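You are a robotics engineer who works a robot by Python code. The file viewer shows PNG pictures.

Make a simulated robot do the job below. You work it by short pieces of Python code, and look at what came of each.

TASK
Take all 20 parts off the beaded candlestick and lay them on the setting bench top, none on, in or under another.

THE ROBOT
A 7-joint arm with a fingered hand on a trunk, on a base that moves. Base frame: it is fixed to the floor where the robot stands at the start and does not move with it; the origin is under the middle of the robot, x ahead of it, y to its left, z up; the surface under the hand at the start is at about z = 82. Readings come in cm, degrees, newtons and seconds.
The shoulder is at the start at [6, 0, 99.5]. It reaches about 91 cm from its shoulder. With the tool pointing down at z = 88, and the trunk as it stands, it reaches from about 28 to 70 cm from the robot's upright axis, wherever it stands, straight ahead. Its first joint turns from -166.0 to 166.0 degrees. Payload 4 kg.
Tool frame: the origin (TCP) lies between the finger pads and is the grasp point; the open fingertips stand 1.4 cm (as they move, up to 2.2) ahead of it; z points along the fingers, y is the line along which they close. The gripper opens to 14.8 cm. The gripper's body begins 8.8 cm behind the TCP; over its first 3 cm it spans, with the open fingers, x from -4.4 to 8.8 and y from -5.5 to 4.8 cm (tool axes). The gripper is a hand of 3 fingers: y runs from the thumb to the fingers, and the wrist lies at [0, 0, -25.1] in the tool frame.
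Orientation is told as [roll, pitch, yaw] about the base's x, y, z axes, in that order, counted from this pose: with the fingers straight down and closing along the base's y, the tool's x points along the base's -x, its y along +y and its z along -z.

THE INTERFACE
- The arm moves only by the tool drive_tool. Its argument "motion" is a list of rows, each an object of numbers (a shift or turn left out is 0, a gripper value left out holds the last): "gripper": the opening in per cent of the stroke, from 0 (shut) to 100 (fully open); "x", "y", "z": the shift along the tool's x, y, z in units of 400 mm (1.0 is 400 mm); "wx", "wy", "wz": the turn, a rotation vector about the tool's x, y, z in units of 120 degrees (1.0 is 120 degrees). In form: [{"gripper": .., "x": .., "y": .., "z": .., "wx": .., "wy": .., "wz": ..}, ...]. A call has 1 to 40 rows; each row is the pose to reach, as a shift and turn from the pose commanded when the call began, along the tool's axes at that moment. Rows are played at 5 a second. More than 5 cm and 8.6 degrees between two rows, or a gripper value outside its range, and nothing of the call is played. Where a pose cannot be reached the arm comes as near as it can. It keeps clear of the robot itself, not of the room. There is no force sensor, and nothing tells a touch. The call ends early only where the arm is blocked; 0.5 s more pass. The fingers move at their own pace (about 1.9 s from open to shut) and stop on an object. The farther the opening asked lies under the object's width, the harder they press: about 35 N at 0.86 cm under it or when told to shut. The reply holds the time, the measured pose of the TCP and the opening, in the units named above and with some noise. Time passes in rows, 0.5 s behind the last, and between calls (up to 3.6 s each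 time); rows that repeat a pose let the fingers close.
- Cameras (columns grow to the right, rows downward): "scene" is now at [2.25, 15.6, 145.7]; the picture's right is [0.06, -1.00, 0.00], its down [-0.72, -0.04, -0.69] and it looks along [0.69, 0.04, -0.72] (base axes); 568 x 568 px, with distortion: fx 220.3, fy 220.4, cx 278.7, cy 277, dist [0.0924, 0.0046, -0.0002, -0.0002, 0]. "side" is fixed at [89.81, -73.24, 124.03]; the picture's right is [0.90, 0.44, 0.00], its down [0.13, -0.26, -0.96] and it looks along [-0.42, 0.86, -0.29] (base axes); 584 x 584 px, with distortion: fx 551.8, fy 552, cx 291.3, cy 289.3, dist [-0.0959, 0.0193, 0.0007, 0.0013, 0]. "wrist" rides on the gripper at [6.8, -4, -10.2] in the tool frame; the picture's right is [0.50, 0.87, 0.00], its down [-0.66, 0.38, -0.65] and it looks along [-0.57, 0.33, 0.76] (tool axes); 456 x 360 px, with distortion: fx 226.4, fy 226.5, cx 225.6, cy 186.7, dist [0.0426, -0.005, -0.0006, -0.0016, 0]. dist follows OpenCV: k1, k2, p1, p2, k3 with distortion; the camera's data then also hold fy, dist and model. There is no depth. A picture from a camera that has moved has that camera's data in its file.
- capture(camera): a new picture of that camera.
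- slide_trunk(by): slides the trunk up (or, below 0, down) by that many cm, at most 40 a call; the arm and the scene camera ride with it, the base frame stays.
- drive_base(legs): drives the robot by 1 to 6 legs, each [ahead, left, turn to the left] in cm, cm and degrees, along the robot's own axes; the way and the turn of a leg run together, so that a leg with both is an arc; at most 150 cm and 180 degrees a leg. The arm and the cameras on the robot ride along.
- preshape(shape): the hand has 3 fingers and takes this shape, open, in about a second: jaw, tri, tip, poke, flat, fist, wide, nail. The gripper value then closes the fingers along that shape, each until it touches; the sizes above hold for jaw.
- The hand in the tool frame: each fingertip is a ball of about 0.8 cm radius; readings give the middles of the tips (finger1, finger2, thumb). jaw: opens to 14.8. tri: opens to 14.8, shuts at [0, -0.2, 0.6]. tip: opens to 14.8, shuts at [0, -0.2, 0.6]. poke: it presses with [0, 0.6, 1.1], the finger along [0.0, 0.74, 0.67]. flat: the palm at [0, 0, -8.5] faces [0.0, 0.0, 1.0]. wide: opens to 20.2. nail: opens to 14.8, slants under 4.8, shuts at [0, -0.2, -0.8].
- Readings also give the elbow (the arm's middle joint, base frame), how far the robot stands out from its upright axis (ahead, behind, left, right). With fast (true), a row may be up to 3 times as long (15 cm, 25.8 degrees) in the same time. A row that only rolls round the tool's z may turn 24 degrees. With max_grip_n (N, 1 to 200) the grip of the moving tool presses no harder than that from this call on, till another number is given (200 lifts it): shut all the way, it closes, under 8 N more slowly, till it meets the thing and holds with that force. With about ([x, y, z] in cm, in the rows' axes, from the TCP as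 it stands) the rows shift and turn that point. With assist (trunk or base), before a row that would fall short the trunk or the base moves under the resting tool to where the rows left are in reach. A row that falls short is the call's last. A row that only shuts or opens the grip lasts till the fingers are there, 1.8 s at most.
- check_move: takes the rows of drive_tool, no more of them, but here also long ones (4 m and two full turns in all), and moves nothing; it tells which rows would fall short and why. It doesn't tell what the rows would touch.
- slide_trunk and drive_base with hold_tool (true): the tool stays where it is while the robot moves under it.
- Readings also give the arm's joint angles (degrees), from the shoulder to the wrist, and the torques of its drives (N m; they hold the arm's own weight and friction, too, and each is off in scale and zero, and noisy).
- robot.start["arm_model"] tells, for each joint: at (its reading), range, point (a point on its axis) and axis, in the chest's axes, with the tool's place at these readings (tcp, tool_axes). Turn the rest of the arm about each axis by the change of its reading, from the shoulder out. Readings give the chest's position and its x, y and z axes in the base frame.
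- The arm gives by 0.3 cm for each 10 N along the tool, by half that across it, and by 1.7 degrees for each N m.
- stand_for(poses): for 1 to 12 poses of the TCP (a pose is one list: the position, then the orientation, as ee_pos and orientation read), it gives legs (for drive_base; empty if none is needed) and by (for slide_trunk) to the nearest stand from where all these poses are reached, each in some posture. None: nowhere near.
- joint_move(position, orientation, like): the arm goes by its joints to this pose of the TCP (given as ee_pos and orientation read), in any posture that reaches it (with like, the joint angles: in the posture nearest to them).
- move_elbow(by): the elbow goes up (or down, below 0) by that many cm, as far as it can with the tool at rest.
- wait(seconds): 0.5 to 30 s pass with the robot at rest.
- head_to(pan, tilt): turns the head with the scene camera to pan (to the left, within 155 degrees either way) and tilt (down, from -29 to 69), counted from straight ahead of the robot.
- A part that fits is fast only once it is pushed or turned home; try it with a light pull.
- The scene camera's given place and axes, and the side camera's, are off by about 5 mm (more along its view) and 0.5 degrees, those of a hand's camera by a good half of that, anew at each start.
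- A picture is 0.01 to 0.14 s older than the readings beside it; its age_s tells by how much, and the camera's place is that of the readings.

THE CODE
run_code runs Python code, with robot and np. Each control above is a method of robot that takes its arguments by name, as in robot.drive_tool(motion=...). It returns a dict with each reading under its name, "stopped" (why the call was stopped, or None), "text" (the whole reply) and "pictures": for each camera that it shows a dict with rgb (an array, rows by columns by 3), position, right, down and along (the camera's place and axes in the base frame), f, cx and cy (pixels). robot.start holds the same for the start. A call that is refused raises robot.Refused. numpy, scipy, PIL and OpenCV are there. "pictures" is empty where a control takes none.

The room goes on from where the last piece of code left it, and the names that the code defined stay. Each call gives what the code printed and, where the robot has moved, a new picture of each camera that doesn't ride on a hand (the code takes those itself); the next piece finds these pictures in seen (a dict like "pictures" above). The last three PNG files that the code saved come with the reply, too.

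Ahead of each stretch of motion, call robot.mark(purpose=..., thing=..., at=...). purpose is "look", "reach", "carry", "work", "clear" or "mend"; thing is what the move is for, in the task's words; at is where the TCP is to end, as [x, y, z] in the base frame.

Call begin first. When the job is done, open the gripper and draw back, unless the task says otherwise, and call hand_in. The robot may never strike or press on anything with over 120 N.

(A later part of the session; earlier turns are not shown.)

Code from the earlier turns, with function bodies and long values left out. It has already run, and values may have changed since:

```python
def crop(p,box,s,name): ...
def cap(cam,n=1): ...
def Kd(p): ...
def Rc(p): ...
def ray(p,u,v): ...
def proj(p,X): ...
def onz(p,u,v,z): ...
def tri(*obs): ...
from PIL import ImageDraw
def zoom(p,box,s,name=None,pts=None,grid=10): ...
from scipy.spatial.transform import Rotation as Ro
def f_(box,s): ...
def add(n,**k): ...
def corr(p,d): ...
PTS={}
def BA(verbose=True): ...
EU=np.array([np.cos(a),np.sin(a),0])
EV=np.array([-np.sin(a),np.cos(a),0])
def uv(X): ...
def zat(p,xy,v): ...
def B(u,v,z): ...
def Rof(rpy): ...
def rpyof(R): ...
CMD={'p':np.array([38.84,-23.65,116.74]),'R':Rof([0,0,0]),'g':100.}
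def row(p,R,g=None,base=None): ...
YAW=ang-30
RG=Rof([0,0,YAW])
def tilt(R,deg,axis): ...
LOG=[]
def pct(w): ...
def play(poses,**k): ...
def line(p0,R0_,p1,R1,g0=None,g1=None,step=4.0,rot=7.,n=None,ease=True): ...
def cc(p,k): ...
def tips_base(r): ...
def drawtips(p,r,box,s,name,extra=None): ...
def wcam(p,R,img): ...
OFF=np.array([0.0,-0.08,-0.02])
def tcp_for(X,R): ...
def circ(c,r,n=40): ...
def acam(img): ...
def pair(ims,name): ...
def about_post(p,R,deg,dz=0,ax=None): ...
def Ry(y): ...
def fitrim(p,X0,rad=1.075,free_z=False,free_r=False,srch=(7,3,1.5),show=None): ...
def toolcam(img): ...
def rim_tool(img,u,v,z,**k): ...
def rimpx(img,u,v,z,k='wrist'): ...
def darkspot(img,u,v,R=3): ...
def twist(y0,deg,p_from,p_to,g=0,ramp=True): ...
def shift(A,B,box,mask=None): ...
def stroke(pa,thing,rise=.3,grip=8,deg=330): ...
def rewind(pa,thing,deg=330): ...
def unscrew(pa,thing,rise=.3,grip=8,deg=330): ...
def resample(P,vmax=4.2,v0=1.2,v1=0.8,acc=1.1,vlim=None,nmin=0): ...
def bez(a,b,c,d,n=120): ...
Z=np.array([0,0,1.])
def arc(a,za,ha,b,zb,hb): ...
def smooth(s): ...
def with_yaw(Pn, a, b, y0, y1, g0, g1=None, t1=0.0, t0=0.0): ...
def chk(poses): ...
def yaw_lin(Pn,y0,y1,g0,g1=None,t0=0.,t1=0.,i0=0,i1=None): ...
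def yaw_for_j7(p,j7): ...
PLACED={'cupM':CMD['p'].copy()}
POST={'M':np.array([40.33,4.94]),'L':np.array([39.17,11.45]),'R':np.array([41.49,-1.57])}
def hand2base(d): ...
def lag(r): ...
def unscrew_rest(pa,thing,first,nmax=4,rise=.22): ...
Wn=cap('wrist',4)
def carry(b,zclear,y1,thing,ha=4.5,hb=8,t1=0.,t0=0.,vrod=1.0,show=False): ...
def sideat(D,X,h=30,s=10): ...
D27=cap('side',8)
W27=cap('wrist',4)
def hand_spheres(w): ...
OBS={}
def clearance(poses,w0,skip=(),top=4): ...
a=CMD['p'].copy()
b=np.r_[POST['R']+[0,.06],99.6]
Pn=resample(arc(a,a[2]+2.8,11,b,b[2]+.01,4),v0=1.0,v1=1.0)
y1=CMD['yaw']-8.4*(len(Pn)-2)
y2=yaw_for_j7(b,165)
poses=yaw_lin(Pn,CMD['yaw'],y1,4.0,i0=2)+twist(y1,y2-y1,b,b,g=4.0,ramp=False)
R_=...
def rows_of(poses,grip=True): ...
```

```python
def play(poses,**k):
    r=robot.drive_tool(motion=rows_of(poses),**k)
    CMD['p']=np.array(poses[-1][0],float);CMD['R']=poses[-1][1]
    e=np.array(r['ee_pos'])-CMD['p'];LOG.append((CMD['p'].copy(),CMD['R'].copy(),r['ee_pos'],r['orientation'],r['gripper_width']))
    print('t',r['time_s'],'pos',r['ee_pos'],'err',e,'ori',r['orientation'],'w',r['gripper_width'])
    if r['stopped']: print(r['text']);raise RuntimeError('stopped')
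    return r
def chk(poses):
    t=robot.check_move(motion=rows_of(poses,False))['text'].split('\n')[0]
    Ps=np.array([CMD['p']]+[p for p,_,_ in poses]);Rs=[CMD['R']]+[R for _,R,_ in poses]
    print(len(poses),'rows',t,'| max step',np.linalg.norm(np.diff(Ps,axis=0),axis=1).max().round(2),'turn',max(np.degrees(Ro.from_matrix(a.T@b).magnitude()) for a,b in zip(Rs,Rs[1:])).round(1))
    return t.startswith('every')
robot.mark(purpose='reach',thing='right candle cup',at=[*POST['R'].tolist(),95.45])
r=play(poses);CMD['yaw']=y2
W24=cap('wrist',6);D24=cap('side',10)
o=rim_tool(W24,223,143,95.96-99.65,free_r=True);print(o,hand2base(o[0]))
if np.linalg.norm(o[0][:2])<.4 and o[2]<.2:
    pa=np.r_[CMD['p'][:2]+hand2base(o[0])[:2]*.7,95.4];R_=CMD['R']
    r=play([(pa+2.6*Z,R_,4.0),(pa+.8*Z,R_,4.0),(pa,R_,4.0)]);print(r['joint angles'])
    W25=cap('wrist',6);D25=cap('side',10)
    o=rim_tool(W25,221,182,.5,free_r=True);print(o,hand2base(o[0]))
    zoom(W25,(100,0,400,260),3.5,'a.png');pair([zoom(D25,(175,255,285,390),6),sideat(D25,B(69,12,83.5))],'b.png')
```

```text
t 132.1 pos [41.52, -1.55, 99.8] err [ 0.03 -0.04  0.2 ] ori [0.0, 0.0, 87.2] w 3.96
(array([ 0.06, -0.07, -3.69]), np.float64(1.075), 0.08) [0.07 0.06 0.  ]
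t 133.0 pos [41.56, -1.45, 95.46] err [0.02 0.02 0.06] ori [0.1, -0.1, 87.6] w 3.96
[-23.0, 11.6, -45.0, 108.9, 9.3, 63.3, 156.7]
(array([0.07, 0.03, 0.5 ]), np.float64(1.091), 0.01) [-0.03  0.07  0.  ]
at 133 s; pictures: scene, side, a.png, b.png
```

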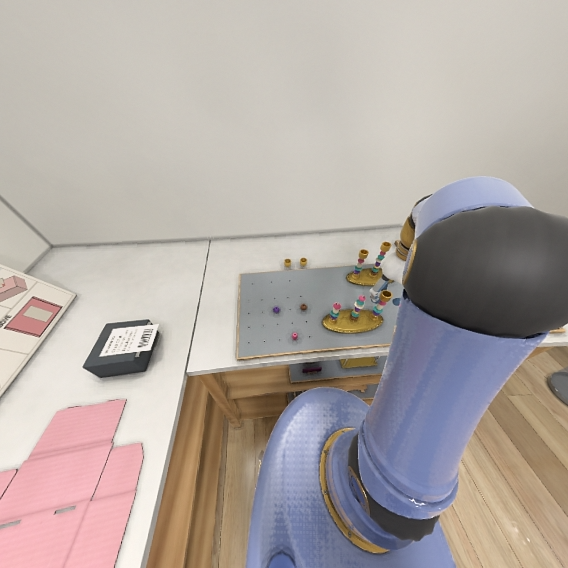

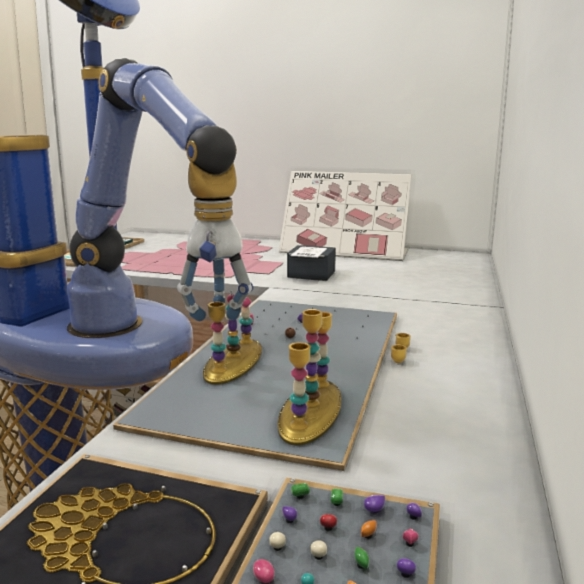

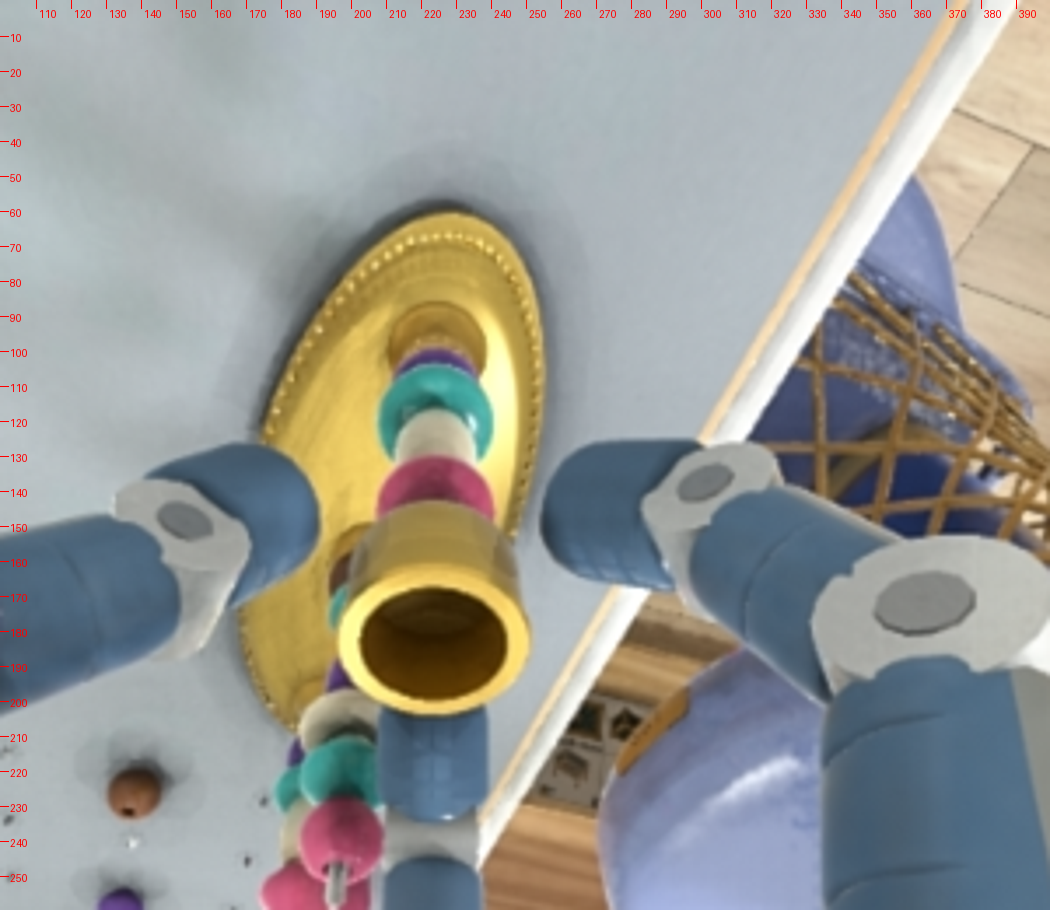

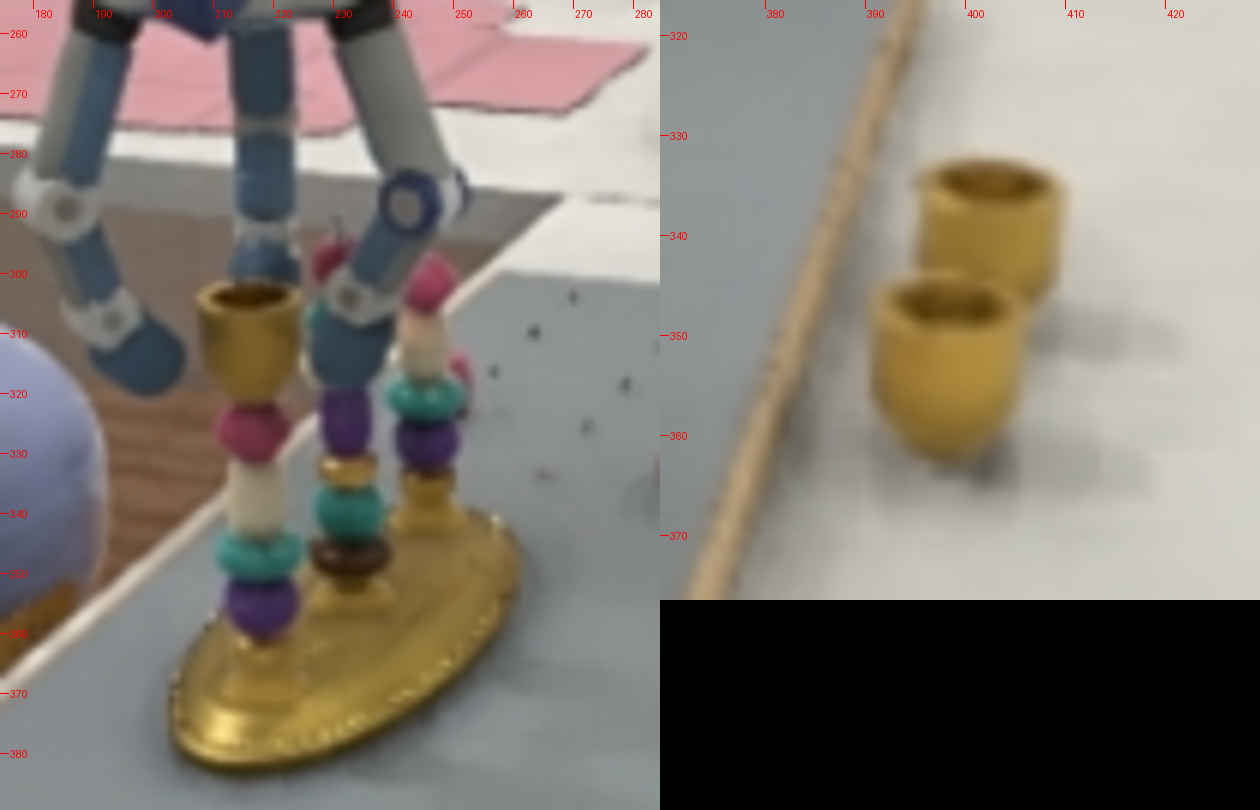

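```python
pa=pa+[-.02,.02,0];R_=CMD['R'];Dref=D25;FB=(200,360,250,385)
robot.mark(purpose='work',thing='right candle cup',at=pa.tolist())
r=play([(pa,R_,3.2),(pa,R_,0),(pa,R_,0)]+[(pa,Ry(CMD['yaw']+d),0) for d in (6,16,30,46,64,80)],max_grip_n=18);CMD['yaw']+=80
f=shift(Dref,cap('side',6),FB);print(r['joint torques'],lag(r),f,r['joint angles'])
ok=sum(lag(r))<.3 and np.abs(f).max()<.6
if ok:
    ps=twist(CMD['yaw'],242,pa,pa+[0,0,.15]);assert chk(ps)
    r=play(ps,max_grip_n=8);CMD['yaw']+=242;print(r['joint angles'],r['joint torques'],lag(r))
    for k in range(2,6):
        assert chk(twist(CMD['yaw'],-330,CMD['p'],CMD['p']))
        pa=pa+[0,0,.05];rewind(pa,'right candle cup');Dp=cap('side',6);r=unscrew(pa,'right candle cup',rise=.2 if k<4 else .36)
        tq=r['joint torques'];Dn=cap('side',6);f=shift(Dref,Dn,FB)
        print('stroke',k,'load',round(tq[1]+tq[3],2),'lag',lag(r),'cup',shift(Dref,Dn,(210,298,222,308)),'foot',f,r['joint angles'])
        if np.abs(f).max()>.6 or (k==4 and shift(Dref,Dn,(210,298,222,308))[1]<-2.6): break
Dn=cap('side',8);Wn=cap('wrist',4)
pair([zoom(D25,(195,280,245,345),10),zoom(Dn,(195,280,245,345),10)],'a.png')
pair([zoom(W25,(150,60,300,250),4),zoom(Wn,(150,60,300,250),4)],'b.png')
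```

```text
t 135.9 pos [41.52, -1.49, 95.39] err [-0.   -0.04 -0.01] ori [0.2, -0.2, 168.0] w 2.98
[-1.45, -10.11, -1.19, -9.12, 0.15, 0.14, -0.05] (np.float64(0.03), np.float64(0.22)) [0.03 0.03] [-13.6, 10.1, -33.9, 108.9, 6.2, 63.0, 79.2]
12 rows every row is in reach | max step 0.01 turn 22.0
t 138.8 pos [41.42, -1.47, 95.56] err [-0.1  -0.02  0.01] ori [0.2, -0.2, 49.7] w 3.07
[9.4, 8.5, -8.4, 108.8, 1.5, 62.9, -158.2] [-1.13, -11.12, -1.11, -9.08, -0.1, 0.05, 0.07] (np.float64(0.03), np.float64(-0.14))
16 rows every row is in reach | max step 0.0 turn 22.0
t 144.2 pos [41.45, -1.48, 95.46] err [-0.07 -0.03  0.01] ori [-0.1, -0.1, 79.7] w 3.91
t 148.8 pos [41.52, -1.46, 95.69] err [-0.   -0.01  0.04] ori [0.3, 0.1, 49.8] w 2.93
[[1.72, 1.05, 0.53], [-1.66, 0.96, 0.48], [0.01, -2.0, 0.45]] [0.42, -11.64, -1.91, -10.27, -1.0, 0.1, 0.06]
stroke 2 load -21.91 lag (np.float64(0.05), np.float64(-0.0)) cup [-0.83 -0.79] foot [0.17 0.03] [9.1, 8.6, -8.7, 108.7, 1.4, 63.0, -158.2]
16 rows every row is in reach | max step 0.0 turn 22.0
t 153.5 pos [41.5, -1.54, 95.36] err [-0.02 -0.09 -0.14] ori [0.1, 0.0, 79.4] w 3.97
t 159.0 pos [41.43, -1.4, 95.74] err [-0.09  0.05  0.04] ori [0.0, 0.0, 49.6] w 2.99
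[[1.81, 0.88, 0.57], [-1.65, 1.02, 0.42], [0.0, -2.12, 0.48]] [-1.46, -10.95, -0.25, -9.54, 0.52, 0.33, 0.09]
stroke 3 load -20.49 lag (np.float64(-0.14), np.float64(-0.06)) cup [-0.73 -1.17] foot [0.18 0.05] [9.2, 8.3, -8.4, 108.8, 1.2, 63.0, -157.6]
16 rows every row is in reach | max step 0.0 turn 22.0
t 163.7 pos [41.59, -1.48, 95.68] err [ 0.07 -0.03  0.13] ori [0.0, -0.2, 79.5] w 3.97
t 169.0 pos [41.61, -1.35, 95.91] err [0.09 0.1  0.  ] ori [-0.1, -0.1, 49.9] w 2.65
[[1.72, 1.04, 0.45], [-1.63, 1.03, 0.52], [-0.03, -1.96, 0.56]] [-0.34, -11.48, -1.04, -10.39, -0.27, 0.14, 0.03]
stroke 4 load -21.87 lag (np.float64(0.04), np.float64(-0.08)) cup [-0.71 -1.62] foot [0.2  0.03] [9.0, 8.1, -8.6, 108.8, 1.4, 63.0, -158.1]
16 rows every row is in reach | max step 0.0 turn 22.0
t 172.9 pos [41.6, -1.41, 95.7] err [0.08 0.04 0.1 ] ori [0.0, -0.3, 79.5] w 4.09
t 177.9 pos [41.49, -1.48, 96.12] err [-0.03 -0.03  0.16] ori [0.3, 0.0, 49.7] w 2.57
[[1.77, 0.83, 0.48], [-1.53, 1.0, 0.55], [0.05, -2.07, 0.52]] [-0.93, -10.23, -1.19, -8.18, -0.19, 0.32, 0.15]
stroke 5 load -18.41 lag (np.float64(-0.17), np.float64(-0.1)) cup [-0.93 -3.58] foot [0.24 0.07] [9.1, 8.4, -8.7, 108.2, 1.6, 63.7, -158.2]
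at 178 s; pictures: scene, side, a.png, b.png
```

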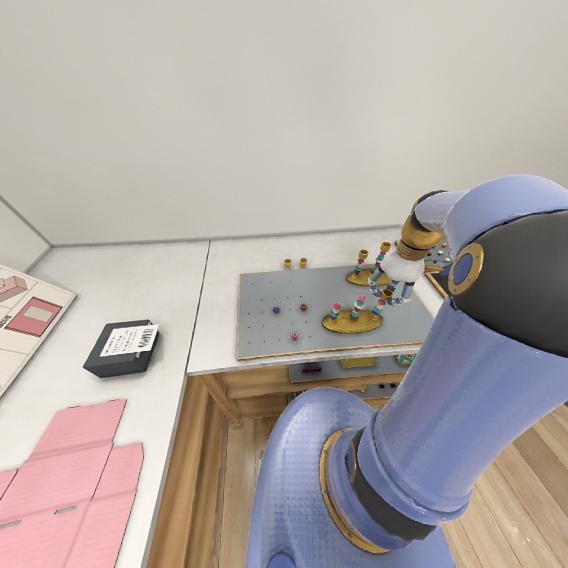

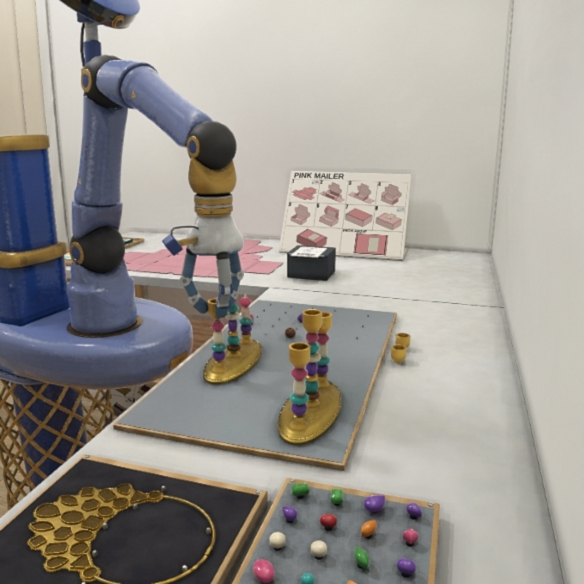

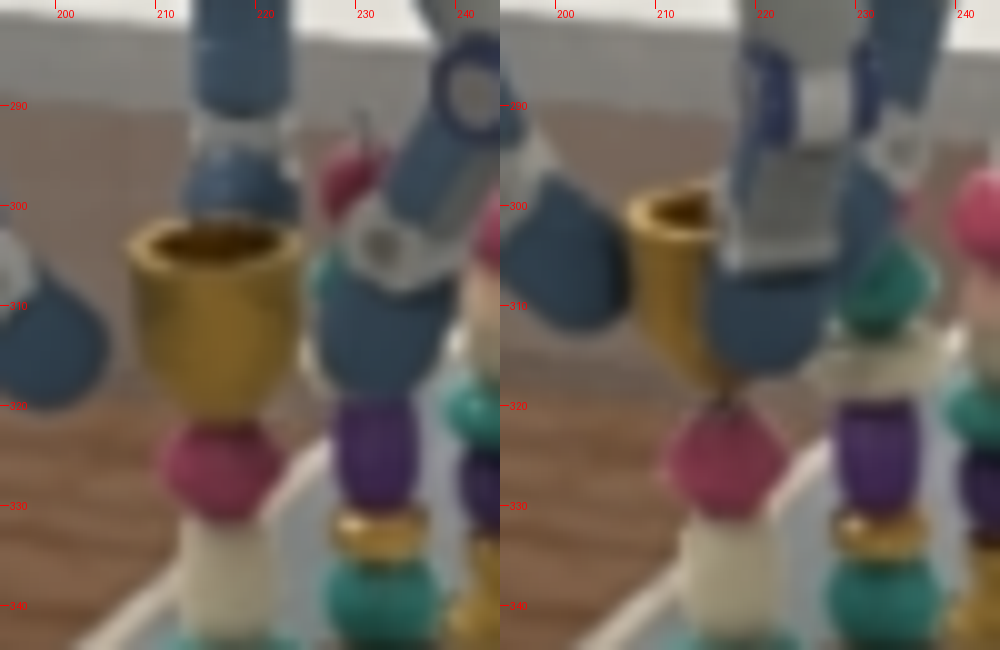

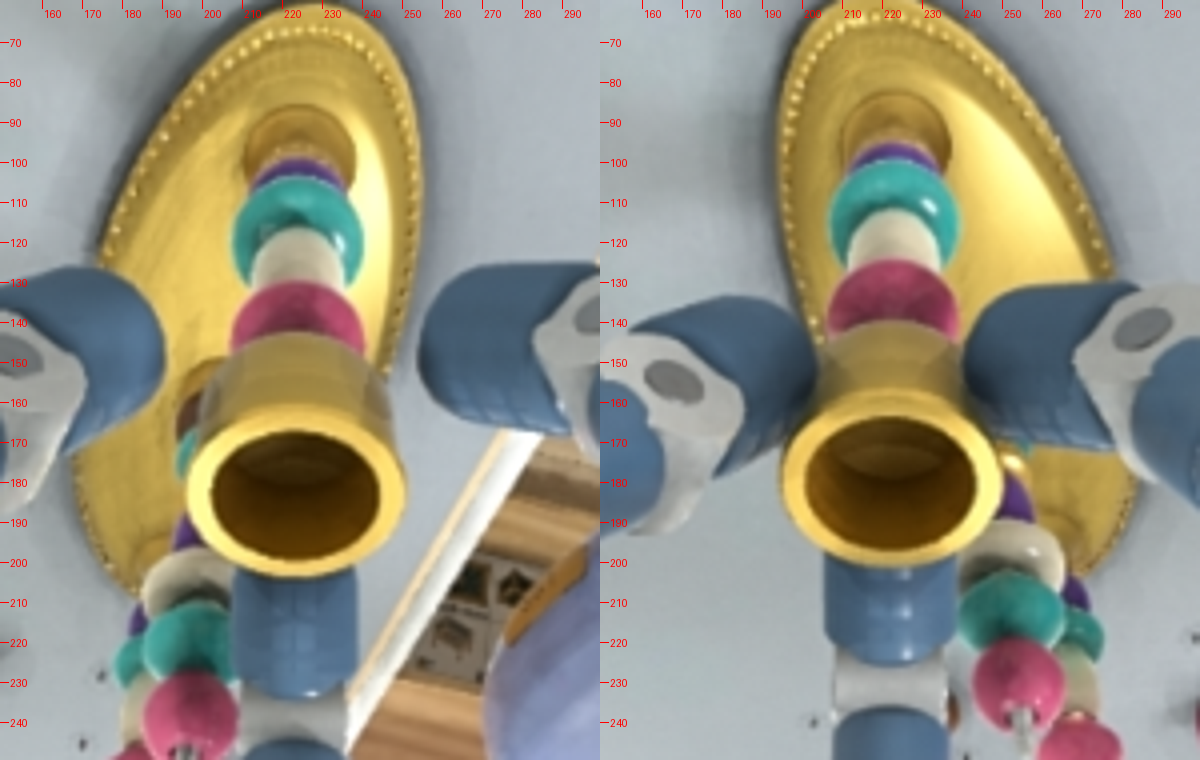

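```python
def carry(b,zclear,y1,thing,w,ha=4.5,hb=8,t1=0.,t0=0.,vrod=1.0,show=False,skip=(),minc=.3,go=True,**k):
    a=CMD['p'].copy();b=np.array(b,float)
    Pn=resample(arc(a,zclear,ha,b+.35*Z,b[2]+2.5,hb),v0=.5,v1=.55,vlim=lambda P:np.where((np.linalg.norm(P[:,:2]-a[:2],axis=1)<.01),vrod,9))
    Pn=np.r_[Pn,[b+.1*Z,b]]
    i0=int(np.sum((np.linalg.norm(Pn[:,:2]-a[:2],axis=1)<.02)));i1=len(Pn)-4
    dy=np.clip(y1-CMD['yaw'],-8.0*(i1-i0),8.0*(i1-i0))
    poses=yaw_lin(Pn,CMD['yaw'],CMD['yaw']+dy,0,t0=t0,t1=t1,i0=i0,i1=i1)
    if show: print(np.array([[*uv(p),p[2]] for p in Pn]),CMD['yaw']+dy)
    ok=chk(poses);c=clearance(poses,w,skip=skip)
    if not go: return poses
    assert ok and c>minc
    robot.mark(purpose='carry',thing=thing,at=b.tolist())
    r=play(poses,**k);CMD['yaw']+=dy;print(r['fingertips'],r['joint torques']);return r
_=carry(B(69.0,2.6,84.33),CMD['p'][2]+2.2,-20.5,'right candle cup',2.6,ha=5.5,hb=12,show=True,skip=['R'],go=False)
```

```text
[[ 40.71  -8.29  96.8 ]
 [ 40.71  -8.29  97.75]
 [ 40.85  -8.23  98.77]
 [ 42.22  -7.71  99.87]
 [ 44.85  -6.69 100.38]
 [ 48.4   -5.33 100.3 ]
 [ 52.1   -3.91  99.74]
 [ 55.72  -2.51  98.8 ]
 [ 59.25  -1.15  97.5 ]
 [ 62.62   0.15  95.77]
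 [ 65.69   1.33  93.5 ]
 [ 68.03   2.23  90.56]
 [ 68.95   2.58  87.72]
 [ 69.     2.6   85.7 ]
 [ 69.     2.6   84.68]
 [ 69.     2.6   84.43]
 [ 69.     2.6   84.33]] -20.5
17 rows every row is in reach | max step 4.0 turn 6.4
clear [('cupL', 1.06), ('M', 1.4), ('mcupL', 2.03), ('mcupM', 6.2)]
at 178 s; pictures: scene, side
```

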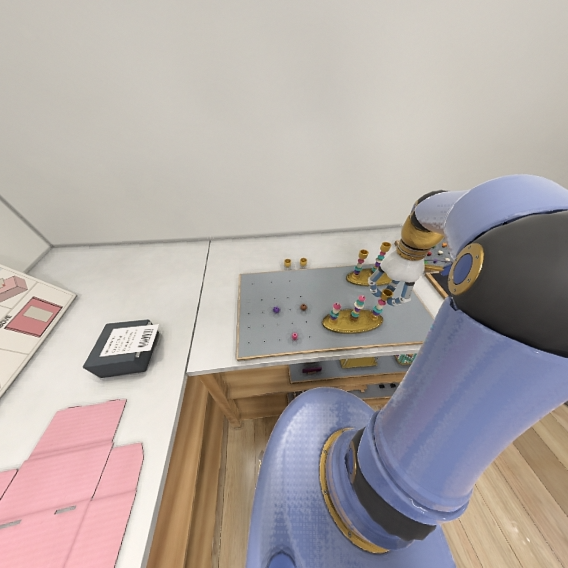

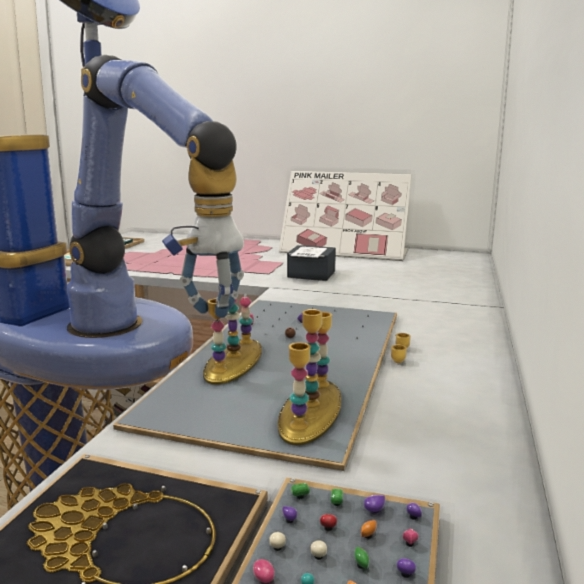

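```python
r=carry(B(69.0,2.6,84.31),CMD['p'][2]+2.2,-20.5,'right candle cup',2.6,ha=5.5,hb=12,skip=['R'])
D28=cap('side',24);W28=cap('wrist',4)
pair([sideat(D28,CMD['p']),zoom(W28,(150,90,300,250),4)],'a.png')
Dc=cc(D28,'side')
im=zoom(D28,(200,285,265,375),13);d=ImageDraw.Draw(im)
for n,xy in POST.items():
    for z in np.arange(84,97,1.):
        u,v=proj(Dc,[*xy,z])[0];x=(u-200+.5)*13;y=(v-285+.5)*13;d.line([x-6,y,x+6,y],fill=(255,255,0));d.text((x+8,y-5),str(int(z)),fill=(255,255,0))
im.save('b.png')
```

```text
17 rows every row is in reach | max step 4.0 turn 6.4
clear [('cupL', 1.05), ('M', 1.4), ('mcupL', 2.02), ('mcupM', 6.2)]
t 181.5 pos [67.51, 13.97, 84.24] err [-0.11  0.01 -0.07] ori [-0.2, 0.0, -20.5] w 2.57
[[1.77, 0.83, 0.48], [-1.67, 0.77, 0.46], [0.05, -2.07, 0.52]] [-0.79, -20.49, -1.86, -7.9, -0.16, 0.28, 0.05]
at 182 s; pictures: scene, side, a.png, b.png
```

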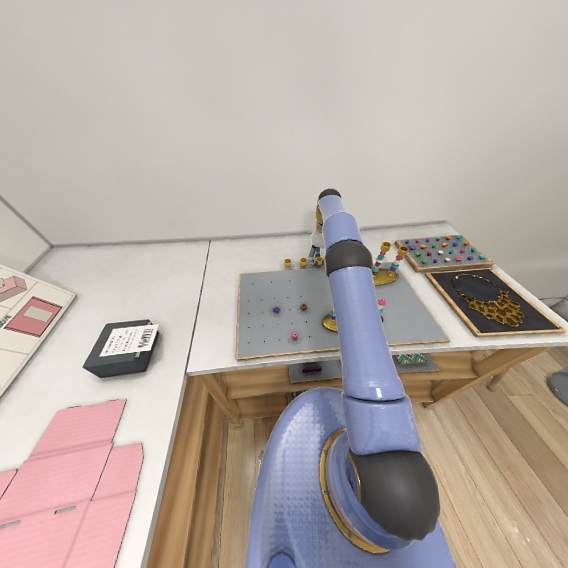

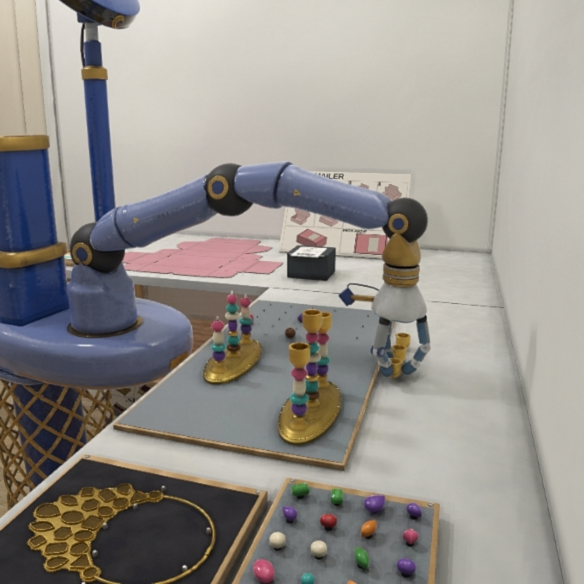

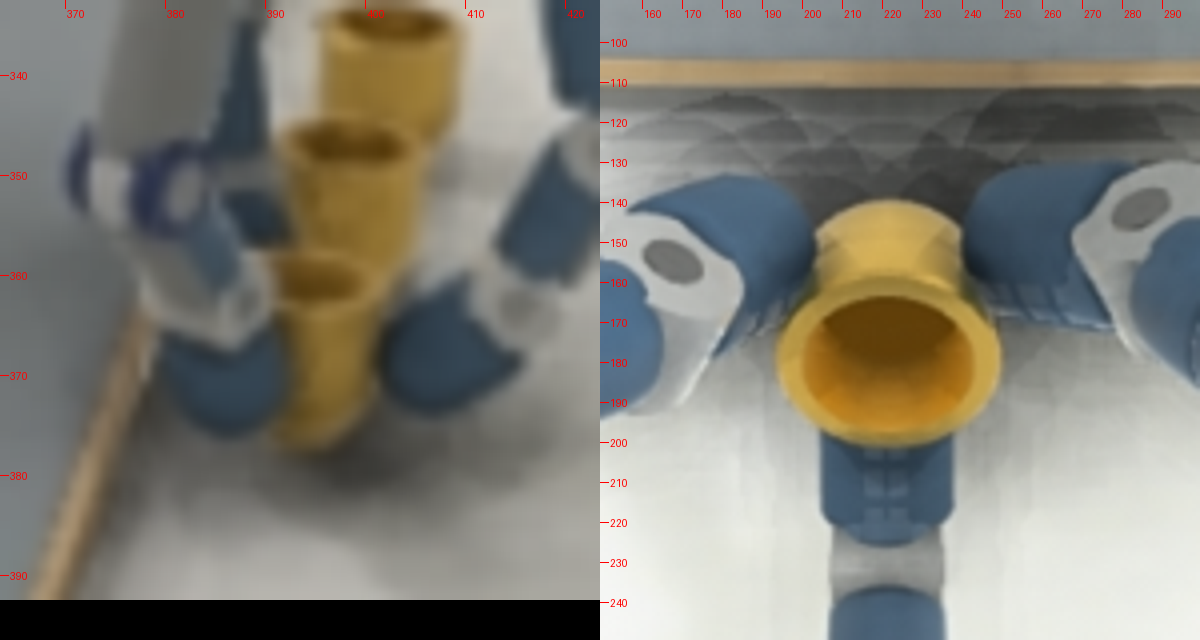

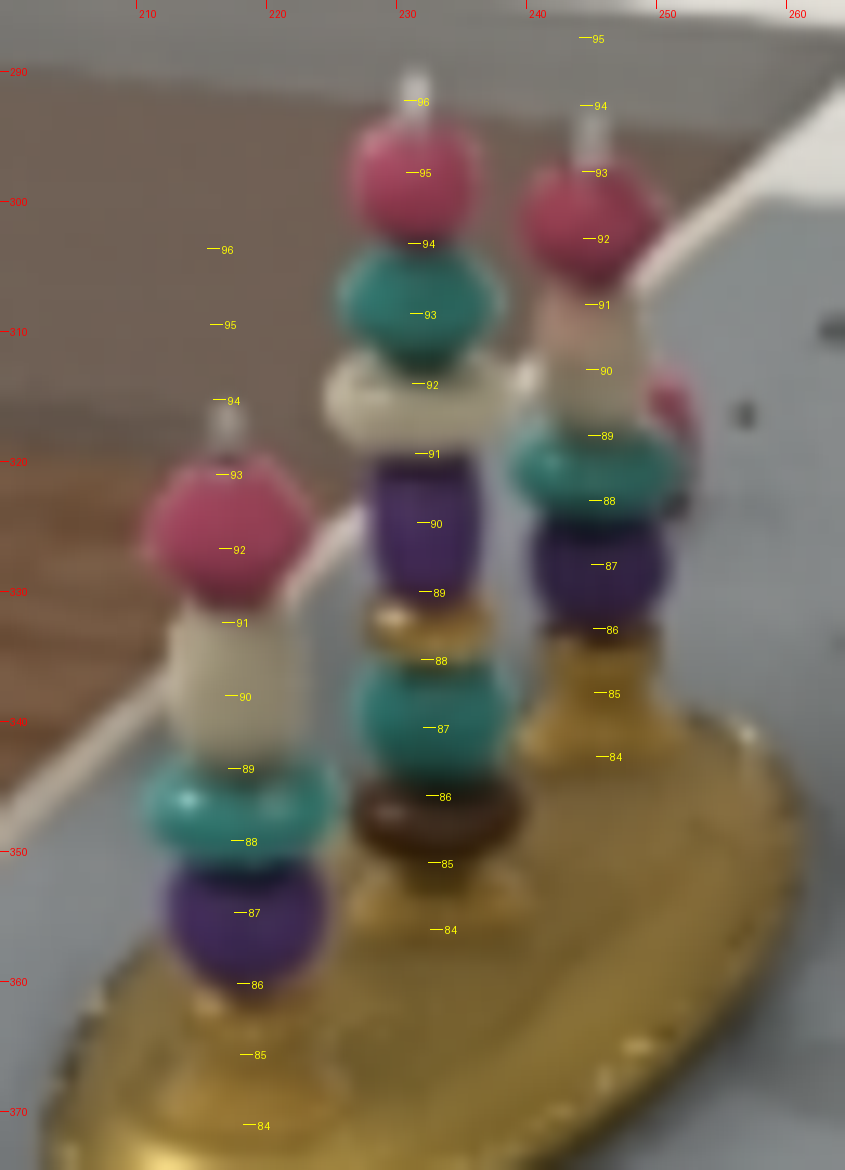

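```python
PC={'M':np.array([40.31,5.00]),'L':np.array([39.19,11.55]),'R':np.array([41.52,-1.45])}
ROD={'M':96.35,'L':93.95,'R':93.95}
# name: post, centre z, diameter, height
BE={'M1':('M',94.8,1.6,1.5,'pink round bead'),'M2':('M',93.13,2.1,1.8,'teal bicone bead'),'M3':('M',91.73,2.3,1.05,'white disc bead'),'M4':('M',90.03,1.5,2.3,'purple barrel bead'),
    'M5':('M',88.47,1.6,.7,'gold spacer bead'),'M6':('M',87.17,2.0,1.85,'teal round bead'),'M7':('M',85.73,2.3,1.05,'brown disc bead')}
for k in 'LR':
    BE.update({k+'1':(k,92.2,2.1,1.8,'pink bicone bead'),k+'2':(k,90.15,1.6,2.3,'white barrel bead'),k+'3':(k,88.48,2.35,1.05,'teal disc bead'),k+'4':(k,86.97,2.0,1.85,'purple round bead'),k+'5':(k,85.65,1.6,.7,'gold spacer bead')})
ON=set(BE)
def upd_obs():
    for k in 'MLR':
        zs=[BE[n][1] for n in ON if n[0]==k]
        OBS[k]=(POST[k],84,max(zs) if zs else 84.2,1.2);OBS[k+'rod']=(POST[k],84,ROD[k]-.2,.22)
upd_obs();OBS['cupR']=(B(69,2.6,0)[:2],83,83.9,1.6);PLACED['cupR']=CMD['p'].copy()
HELD={'name':'cupR','thing':'right candle cup','w':2.7,'t':0.}
def reach(n,dz=.62,close=False,ha=10,up=2.8,show=False):
    k,zc,dia,h,nm=BE[n];a=CMD['p'].copy();b=np.r_[PC[k],zc+dz];wr=HELD['w']+(1.3 if HELD['name'].startswith('cup') else .9);wo=dia+1.3
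    if abs(wo-wr)<.35: wo=wr
    ztop=ROD[k]+2.6
    P=arc(a,a[2]+up,ha,b,ztop,5+max(0,96.35-ROD[k]))
    Pn=resample(P,v0=1.0,v1=.6,vlim=lambda P:np.where((np.linalg.norm(P[:,:2]-b[:2],axis=1)<.01),2.4,9))
    i0=2;i1=int(np.sum(np.linalg.norm(Pn[:,:2]-b[:2],axis=1)>.02))
    poses=yaw_lin(Pn,CMD['yaw'],YAW,wr,i0=i0,i1=i1,t0=HELD['t'])
    poses=[(p,R,wr if i<4 else wo) for i,(p,R,g) in enumerate(poses)]
    if show: print(np.array([[*uv(p),p[2]] for p in Pn]))
    ok=chk(poses);c=clearance(poses,wr,skip=[HELD['name'],k,k+'rod']);assert ok and c>.15
    robot.mark(purpose='clear',thing=HELD['thing'],at=(a+up*Z).tolist())
    play([(a,CMD['R'],wr)])
    robot.mark(purpose='reach',thing=nm,at=b.tolist())
    if close: poses+=[(b,RG,0)]
    r=play(poses,max_grip_n=8);CMD['yaw']=YAW;HELD['t']=0.
    return r
def look(n,name='a.png'):
    k,zc,dia,h,nm=BE[n];Wn=cap('wrist',4);Dn=cap('side',6);p=acam(Wn)
    box=(150,95,300,245);im=zoom(Wn,box,4);d=ImageDraw.Draw(im)
    q=proj(p,circ([*(CMD['p']+OFF)[:2],zc],dia/2));d.line([((u-box[0]+.5)*4,(v-box[1]+.5)*4) for u,v in q],fill=(0,255,0))
    pair([im,sideat(Dn,[*POST[k],zc])],name);return Wn,Dn
r=reach('M1',show=True);print(r['fingertips'],r['joint angles'])
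Wn,Dn=look('M1');sideat(Dn,B(69,8,83.5)).save('b.png')
```

```text
[[ 69.     2.6   85.78]
 [ 68.87   2.58  88.27]
 [ 67.29   2.34  91.35]
 [ 64.33   1.89  94.05]
 [ 60.9    1.37  96.13]
 [ 57.25   0.81  97.77]
 [ 53.46   0.23  99.07]
 [ 49.58  -0.36 100.04]
 [ 45.63  -0.96 100.58]
 [ 42.07  -1.5  100.37]
 [ 40.58  -1.73  98.57]
 [ 40.58  -1.73  96.51]
 [ 40.58  -1.73  95.42]]
13 rows every row is in reach | max step 4.04 turn 0.0
clear [('cupL', 0.98), ('L', 2.99), ('Lrod', 2.99), ('R', 3.12)]
t 182.8 pos [67.52, 13.98, 84.22] err [-0.1   0.02 -0.09] ori [-0.2, 0.0, -20.5] w 3.92
t 185.9 pos [40.15, 5.1, 95.73] err [-0.16  0.1   0.31] ori [-0.2, 0.0, -20.5] w 2.96
[[1.89, 1.14, 0.58], [-1.99, 1.11, 0.62], [0.01, -2.28, 0.56]] [-10.3, 4.3, -18.5, 114.4, 1.4, 61.6, -78.4]
at 186 s; pictures: scene, side, a.png, b.png
```

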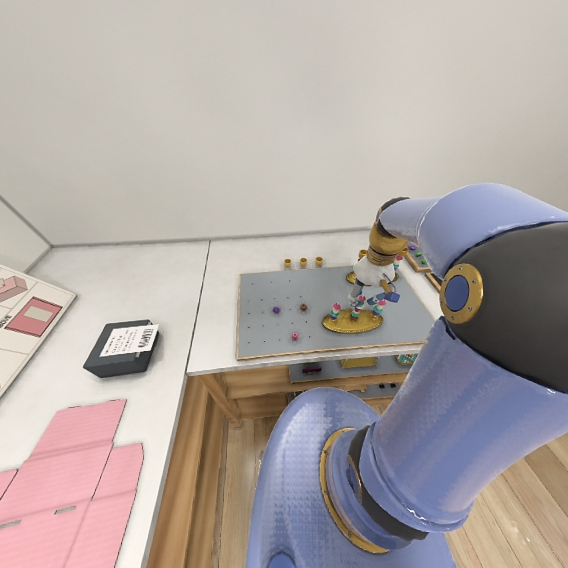

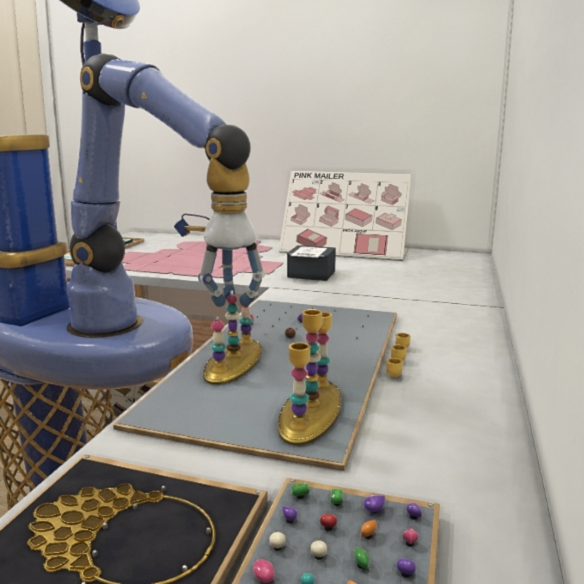

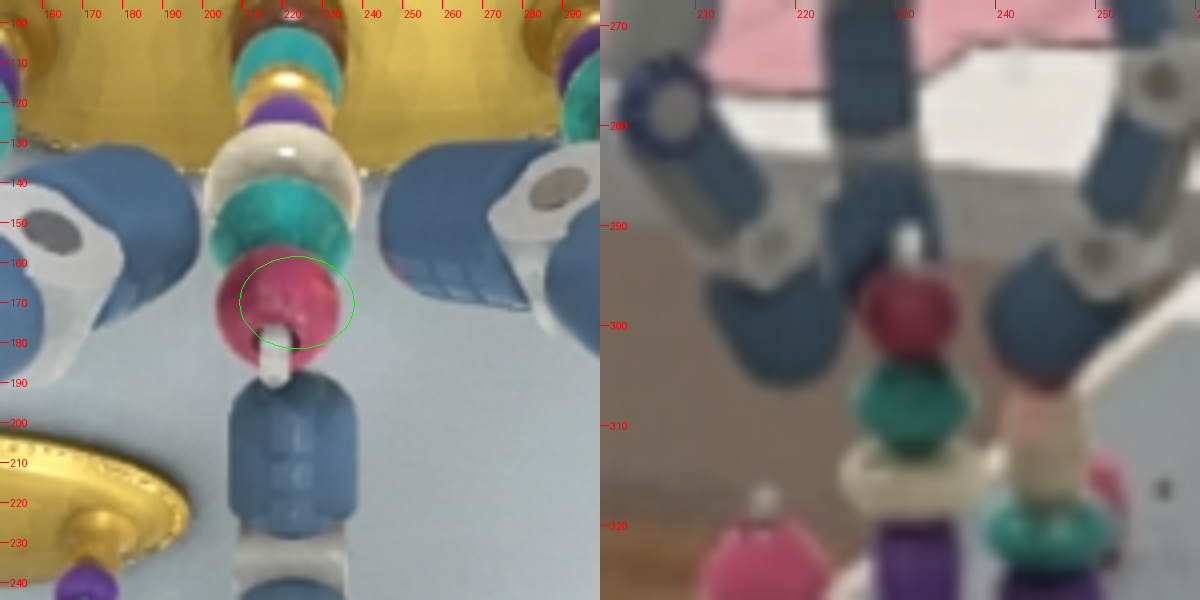

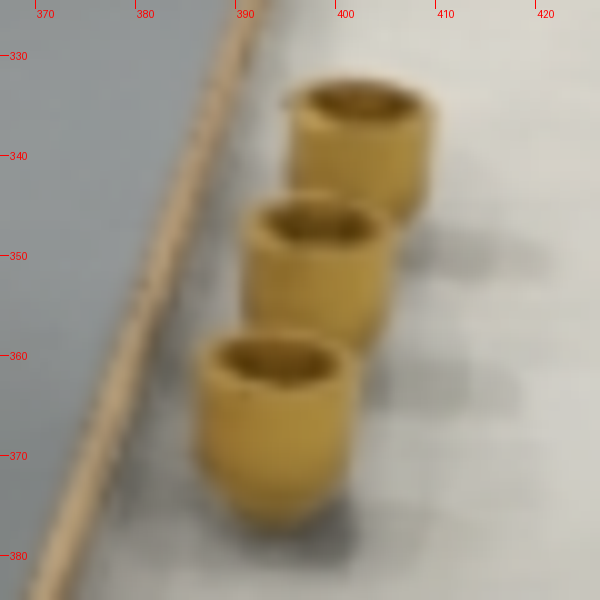

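```python
p=CMD['p']-.15*EV
r=play([(p,RG,2.3),(p,RG,0),(p,RG,0)],max_grip_n=8);print(r['fingertips'],r['joint torques'])
Wg,Dg=look('M1')
def mat_clear(p,R,w):
    S=hand_spheres(w);X=p+S[:,:3]@R.T;U=X@EU;V=X@EV
    du=np.maximum(0,np.maximum(32.2-U,U-66.1));dv=np.maximum(0,np.maximum(-27.5-V,V-34.5));dz=np.maximum(0,X[:,2]-82.7)
    return (np.sqrt(du**2+dv**2+dz**2)-S[:,3]).min()
def spot_clear(p,R,w,skip=()):
    S=hand_spheres(w);X=p+S[:,:3]@R.T;m=9
    for n,(xy,z0,z1,rad) in OBS.items():
        if n not in skip: m=min(m,(np.sqrt(((X[:,:2]-xy)**2).sum(1)+(X[:,2]-X[:,2].clip(z0,z1))**2)-rad-S[:,3]).min())
    return m
keep=dict(OBS)
for nm,(u_,v_),nb in [('col1',(53.9,38.9),[(58.1,38.9),(56,43.4),(60.2,43.4)]),('col2',(51.8,43.4),[(53.9,38.9),(56,43.4),(58.1,38.9)])]:
    for i,q in enumerate(nb): OBS['t%d'%i]=(B(*q,0)[:2],82.9,83.1,1.05)
    print(nm,[(y,round(spot_clear(B(u_,v_,83.4),Ry(YAW+y),3.0),2),round(mat_clear(B(u_,v_,83.4),Ry(YAW+y),3.0),2)) for y in range(0,121,10)])
OBS=keep
```

```text
t 187.7 pos [40.25, 4.91, 95.58] err [-0.08  0.06  0.16] ori [-0.2, 0.0, -20.5] w 1.57
[[1.13, 0.65, 0.53], [-1.37, 0.75, 0.48], [-0.04, -1.41, 0.43]] [-0.62, -8.36, -1.12, -8.18, -0.29, 0.19, 0.09]
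col1 [(0, np.float64(-1.27), np.float64(0.52)), (10, np.float64(-1.02), np.float64(0.36)), (20, np.float64(-0.5), np.float64(0.26)), (30, np.float64(0.1), np.float64(0.22)), (40, np.float64(0.2), np.float64(0.26)), (50, np.float64(-0.4), np.float64(0.36)), (60, np.float64(-0.8), np.float64(0.52)), (70, np.float64(-0.79), np.float64(0.76)), (80, np.float64(-0.39), np.float64(1.13)), (90, np.float64(0.1), np.float64(1.62)), (100, np.float64(-0.5), np.float64(1.13)), (110, np.float64(-1.02), np.float64(0.76)), (120, np.float64(-1.27), np.float64(0.52))]
col2 [(0, np.float64(-1.27), np.float64(4.3)), (10, np.float64(-1.02), np.float64(3.99)), (20, np.float64(-0.5), np.float64(3.81)), (30, np.float64(0.1), np.float64(3.75)), (40, np.float64(-0.39), np.float64(3.81)), (50, np.float64(-0.79), np.float64(3.99)), (60, np.float64(-0.8), np.float64(4.3)), (70, np.float64(-0.4), np.float64(4.72)), (80, np.float64(0.2), np.float64(5.24)), (90, np.float64(0.1), np.float64(5.85)), (100, np.float64(-0.5), np.float64(5.24)), (110, np.float64(-1.02), np.float64(4.72)), (120, np.float64(-1.27), np.float64(4.3))]
at 188 s; pictures: scene, side, a.png
```

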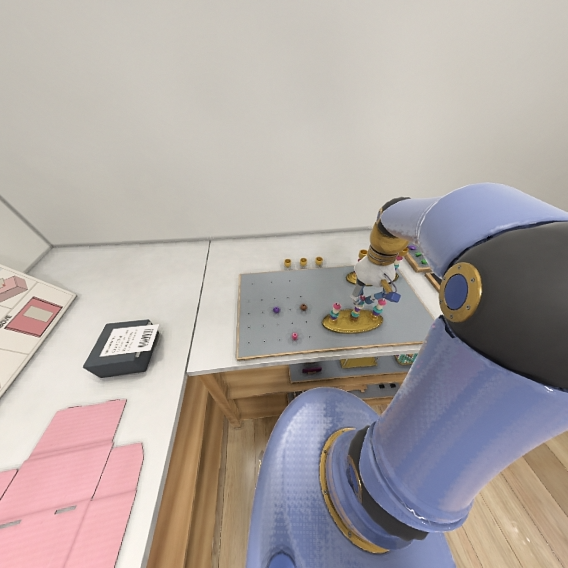

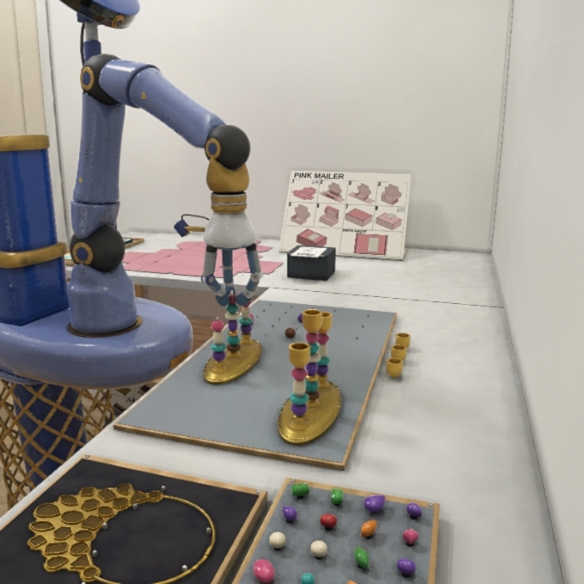

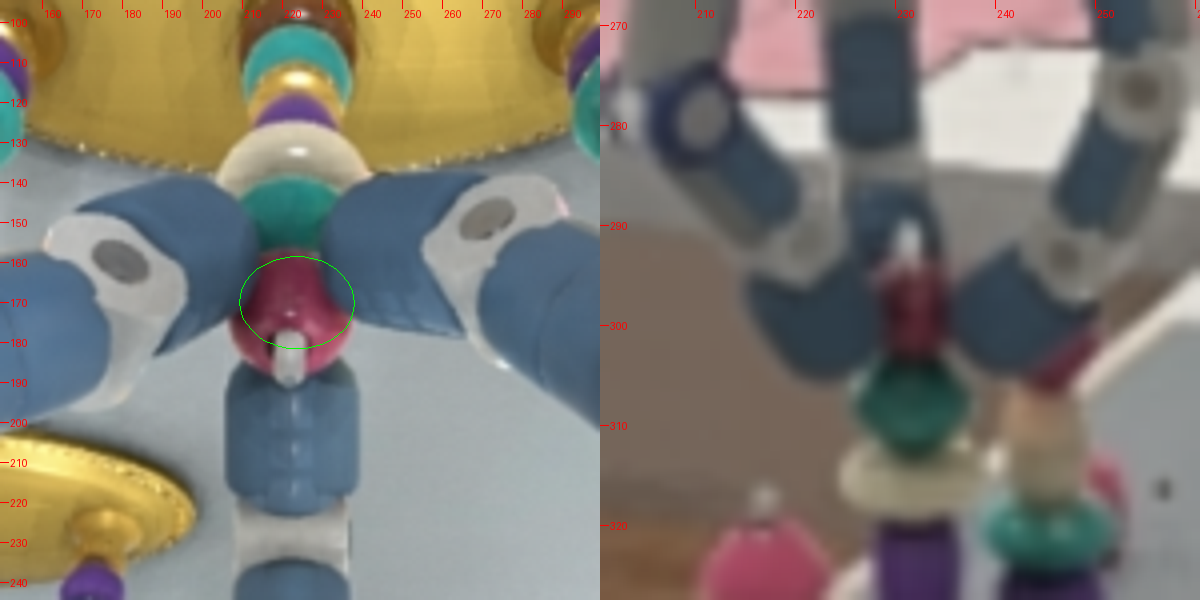

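```python
def pair_clear(d,yaw,w=3.0,rad=1.03,zc=82.85):
    S=hand_spheres(w)[:45];X=np.array([0,0,83.4])+S[:,:3]@Ry(YAW+yaw).T;c=B(d[0],d[1],zc)
    return (np.linalg.norm(X-c,axis=1)-rad-S[:,3]).min()
ys=np.arange(0,120,5);best=[]
for v1 in (38.2,38.6):
  mc=np.array([mat_clear(B(50,v1,83.4),Ry(YAW+y),3.0) for y in ys])
  for v2 in (43.4,44.0):
    for s in (4.2,4.5,4.8):
      for st in np.arange(-.9,.91,.1)*s:   # column 2 is offset by st in u
        dv=v2-v1
        for first in (1,2):
            o=st%s
            if first==1: n1=[(s,0),(o if o>0 else s,dv),(o+s,dv)];n2=[(s,0),((s-o)%s,-dv),((s-o)%s+s,-dv)]
            else: continue
            c1=np.minimum(mc,[min(pair_clear(d,y) for d in n1) for y in ys]);c2=np.array([min(pair_clear(d,y) for d in n2) for y in ys])
            if st>=-1e-6: best.append((round(min(c1.max(),c2.max()),2),v1,v2,s,round(o,2),ys[c1.argmax()],round(c1.max(),2),ys[c2.argmax()],round(c2.max(),2)))
for s in (4.2,4.5,4.8):
    for x in sorted([b for b in best if b[3]==s],reverse=True)[:4]: print([float(k) for k in x])
```

```text
[0.73, 38.6, 44.0, 4.2, 4.2, 80.0, 0.73, 75.0, 0.92]
[0.73, 38.6, 44.0, 4.2, 3.78, 80.0, 0.73, 70.0, 1.09]
[0.73, 38.6, 44.0, 4.2, 3.36, 80.0, 0.73, 70.0, 1.01]
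[0.73, 38.6, 44.0, 4.2, 2.94, 80.0, 0.73, 75.0, 0.99]
[0.91, 38.6, 44.0, 4.5, 4.5, 80.0, 0.91, 75.0, 1.05]
[0.91, 38.6, 44.0, 4.5, 4.05, 80.0, 0.91, 70.0, 1.25]
[0.91, 38.6, 44.0, 4.5, 3.6, 80.0, 0.91, 75.0, 1.2]
[0.91, 38.6, 44.0, 4.5, 3.15, 80.0, 0.91, 75.0, 1.06]
[0.91, 38.6, 44.0, 4.8, 4.8, 80.0, 0.91, 65.0, 1.22]
[0.91, 38.6, 44.0, 4.8, 4.32, 80.0, 0.91, 75.0, 1.41]
[0.91, 38.6, 44.0, 4.8, 3.84, 80.0, 0.91, 75.0, 1.27]
[0.91, 38.6, 44.0, 4.8, 3.36, 80.0, 0.91, 80.0, 1.13]
at 188 s; pictures: none, as the robot has not moved
```

```python
STRIP=[(u_,v_) for u_ in (59.6,55.5,51.4,47.3,43.2,39.1,35.0) for v_ in (38.6,43.9)]
YP=YAW+78;TZ=81.9
def place(n,spot,dzg,t1=0.,yaw=YP,ha=5.5,hb=7,zp=None,go=True,show=False):
    k,zc,dia,h,nm=BE[n];zp=zp or max(TZ+h/2+dzg,TZ+1.45)-.08
    b=B(*spot,zp);ON.discard(n);upd_obs()
    zclear=max(ROD[k]+h/2+dzg+1.3,CMD['p'][2]+1)
    r=carry(b,zclear,yaw,nm,dia,ha=ha,hb=hb,t1=t1,vrod=1.7,skip=[k,k+'rod'],minc=.25,go=go,show=show,max_grip_n=8)
    if not go: ON.add(n);upd_obs();return r
    HELD.update(name=n,thing=nm,w=dia,t=t1);PLACED[n]=b.copy();OBS[n]=(b[:2],TZ+min(h,dia)/2,TZ+h-min(h,dia)/2,dia/2 if h>1.2 else .9)
    return r
def lookp(Wg,name='b.png'):
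    Wn=cap('wrist',4);Dn=cap('side',6)
    pair([zoom(Wg,(170,120,280,230),4),zoom(Wn,(120,80,330,230),4*110/150),sideat(Dn,CMD['p'],22,10)],name);return Wn,Dn
r=place('M1',STRIP[0],.75,show=True);print(r['joint angles'])
Wn,Dn=lookp(Wg)
```

```text
[[ 40.58  -1.88  96.47]
 [ 40.58  -1.88  98.15]
 [ 40.71  -1.61  99.82]
 [ 41.76   0.62 100.53]
 [ 43.32   3.96 100.43]
 [ 45.09   7.71  99.87]
 [ 46.84  11.43  99.08]
 [ 48.57  15.12  98.13]
 [ 50.29  18.78  97.04]
 [ 51.99  22.41  95.83]
 [ 53.68  26.    94.48]
 [ 55.34  29.53  92.98]
 [ 56.96  32.98  91.25]
 [ 58.47  36.2   89.17]
 [ 59.46  38.31  86.89]
 [ 59.6   38.6   84.76]
 [ 59.6   38.6   83.67]
 [ 59.6   38.6   83.42]
 [ 59.6   38.6   83.32]] 57.507683127353445
19 rows every row is in reach | max step 4.19 turn 6.0
clear [('Rrod', 3.53), ('R', 3.55), ('Lrod', 3.61), ('L', 3.63)]
t 191.9 pos [52.51, 47.93, 83.46] err [0.1  0.02 0.14] ori [-0.3, 0.0, 57.5] w 1.56
[[1.07, 0.65, 0.47], [-1.37, 0.75, 0.48], [-0.04, -1.41, 0.43]] [-0.67, -18.63, -0.69, -8.27, -0.15, 0.27, 0.14]
[-36.7, 54.9, 3.9, 54.6, -3.6, 70.6, -107.5]
at 192 s; pictures: scene, side, b.png
```

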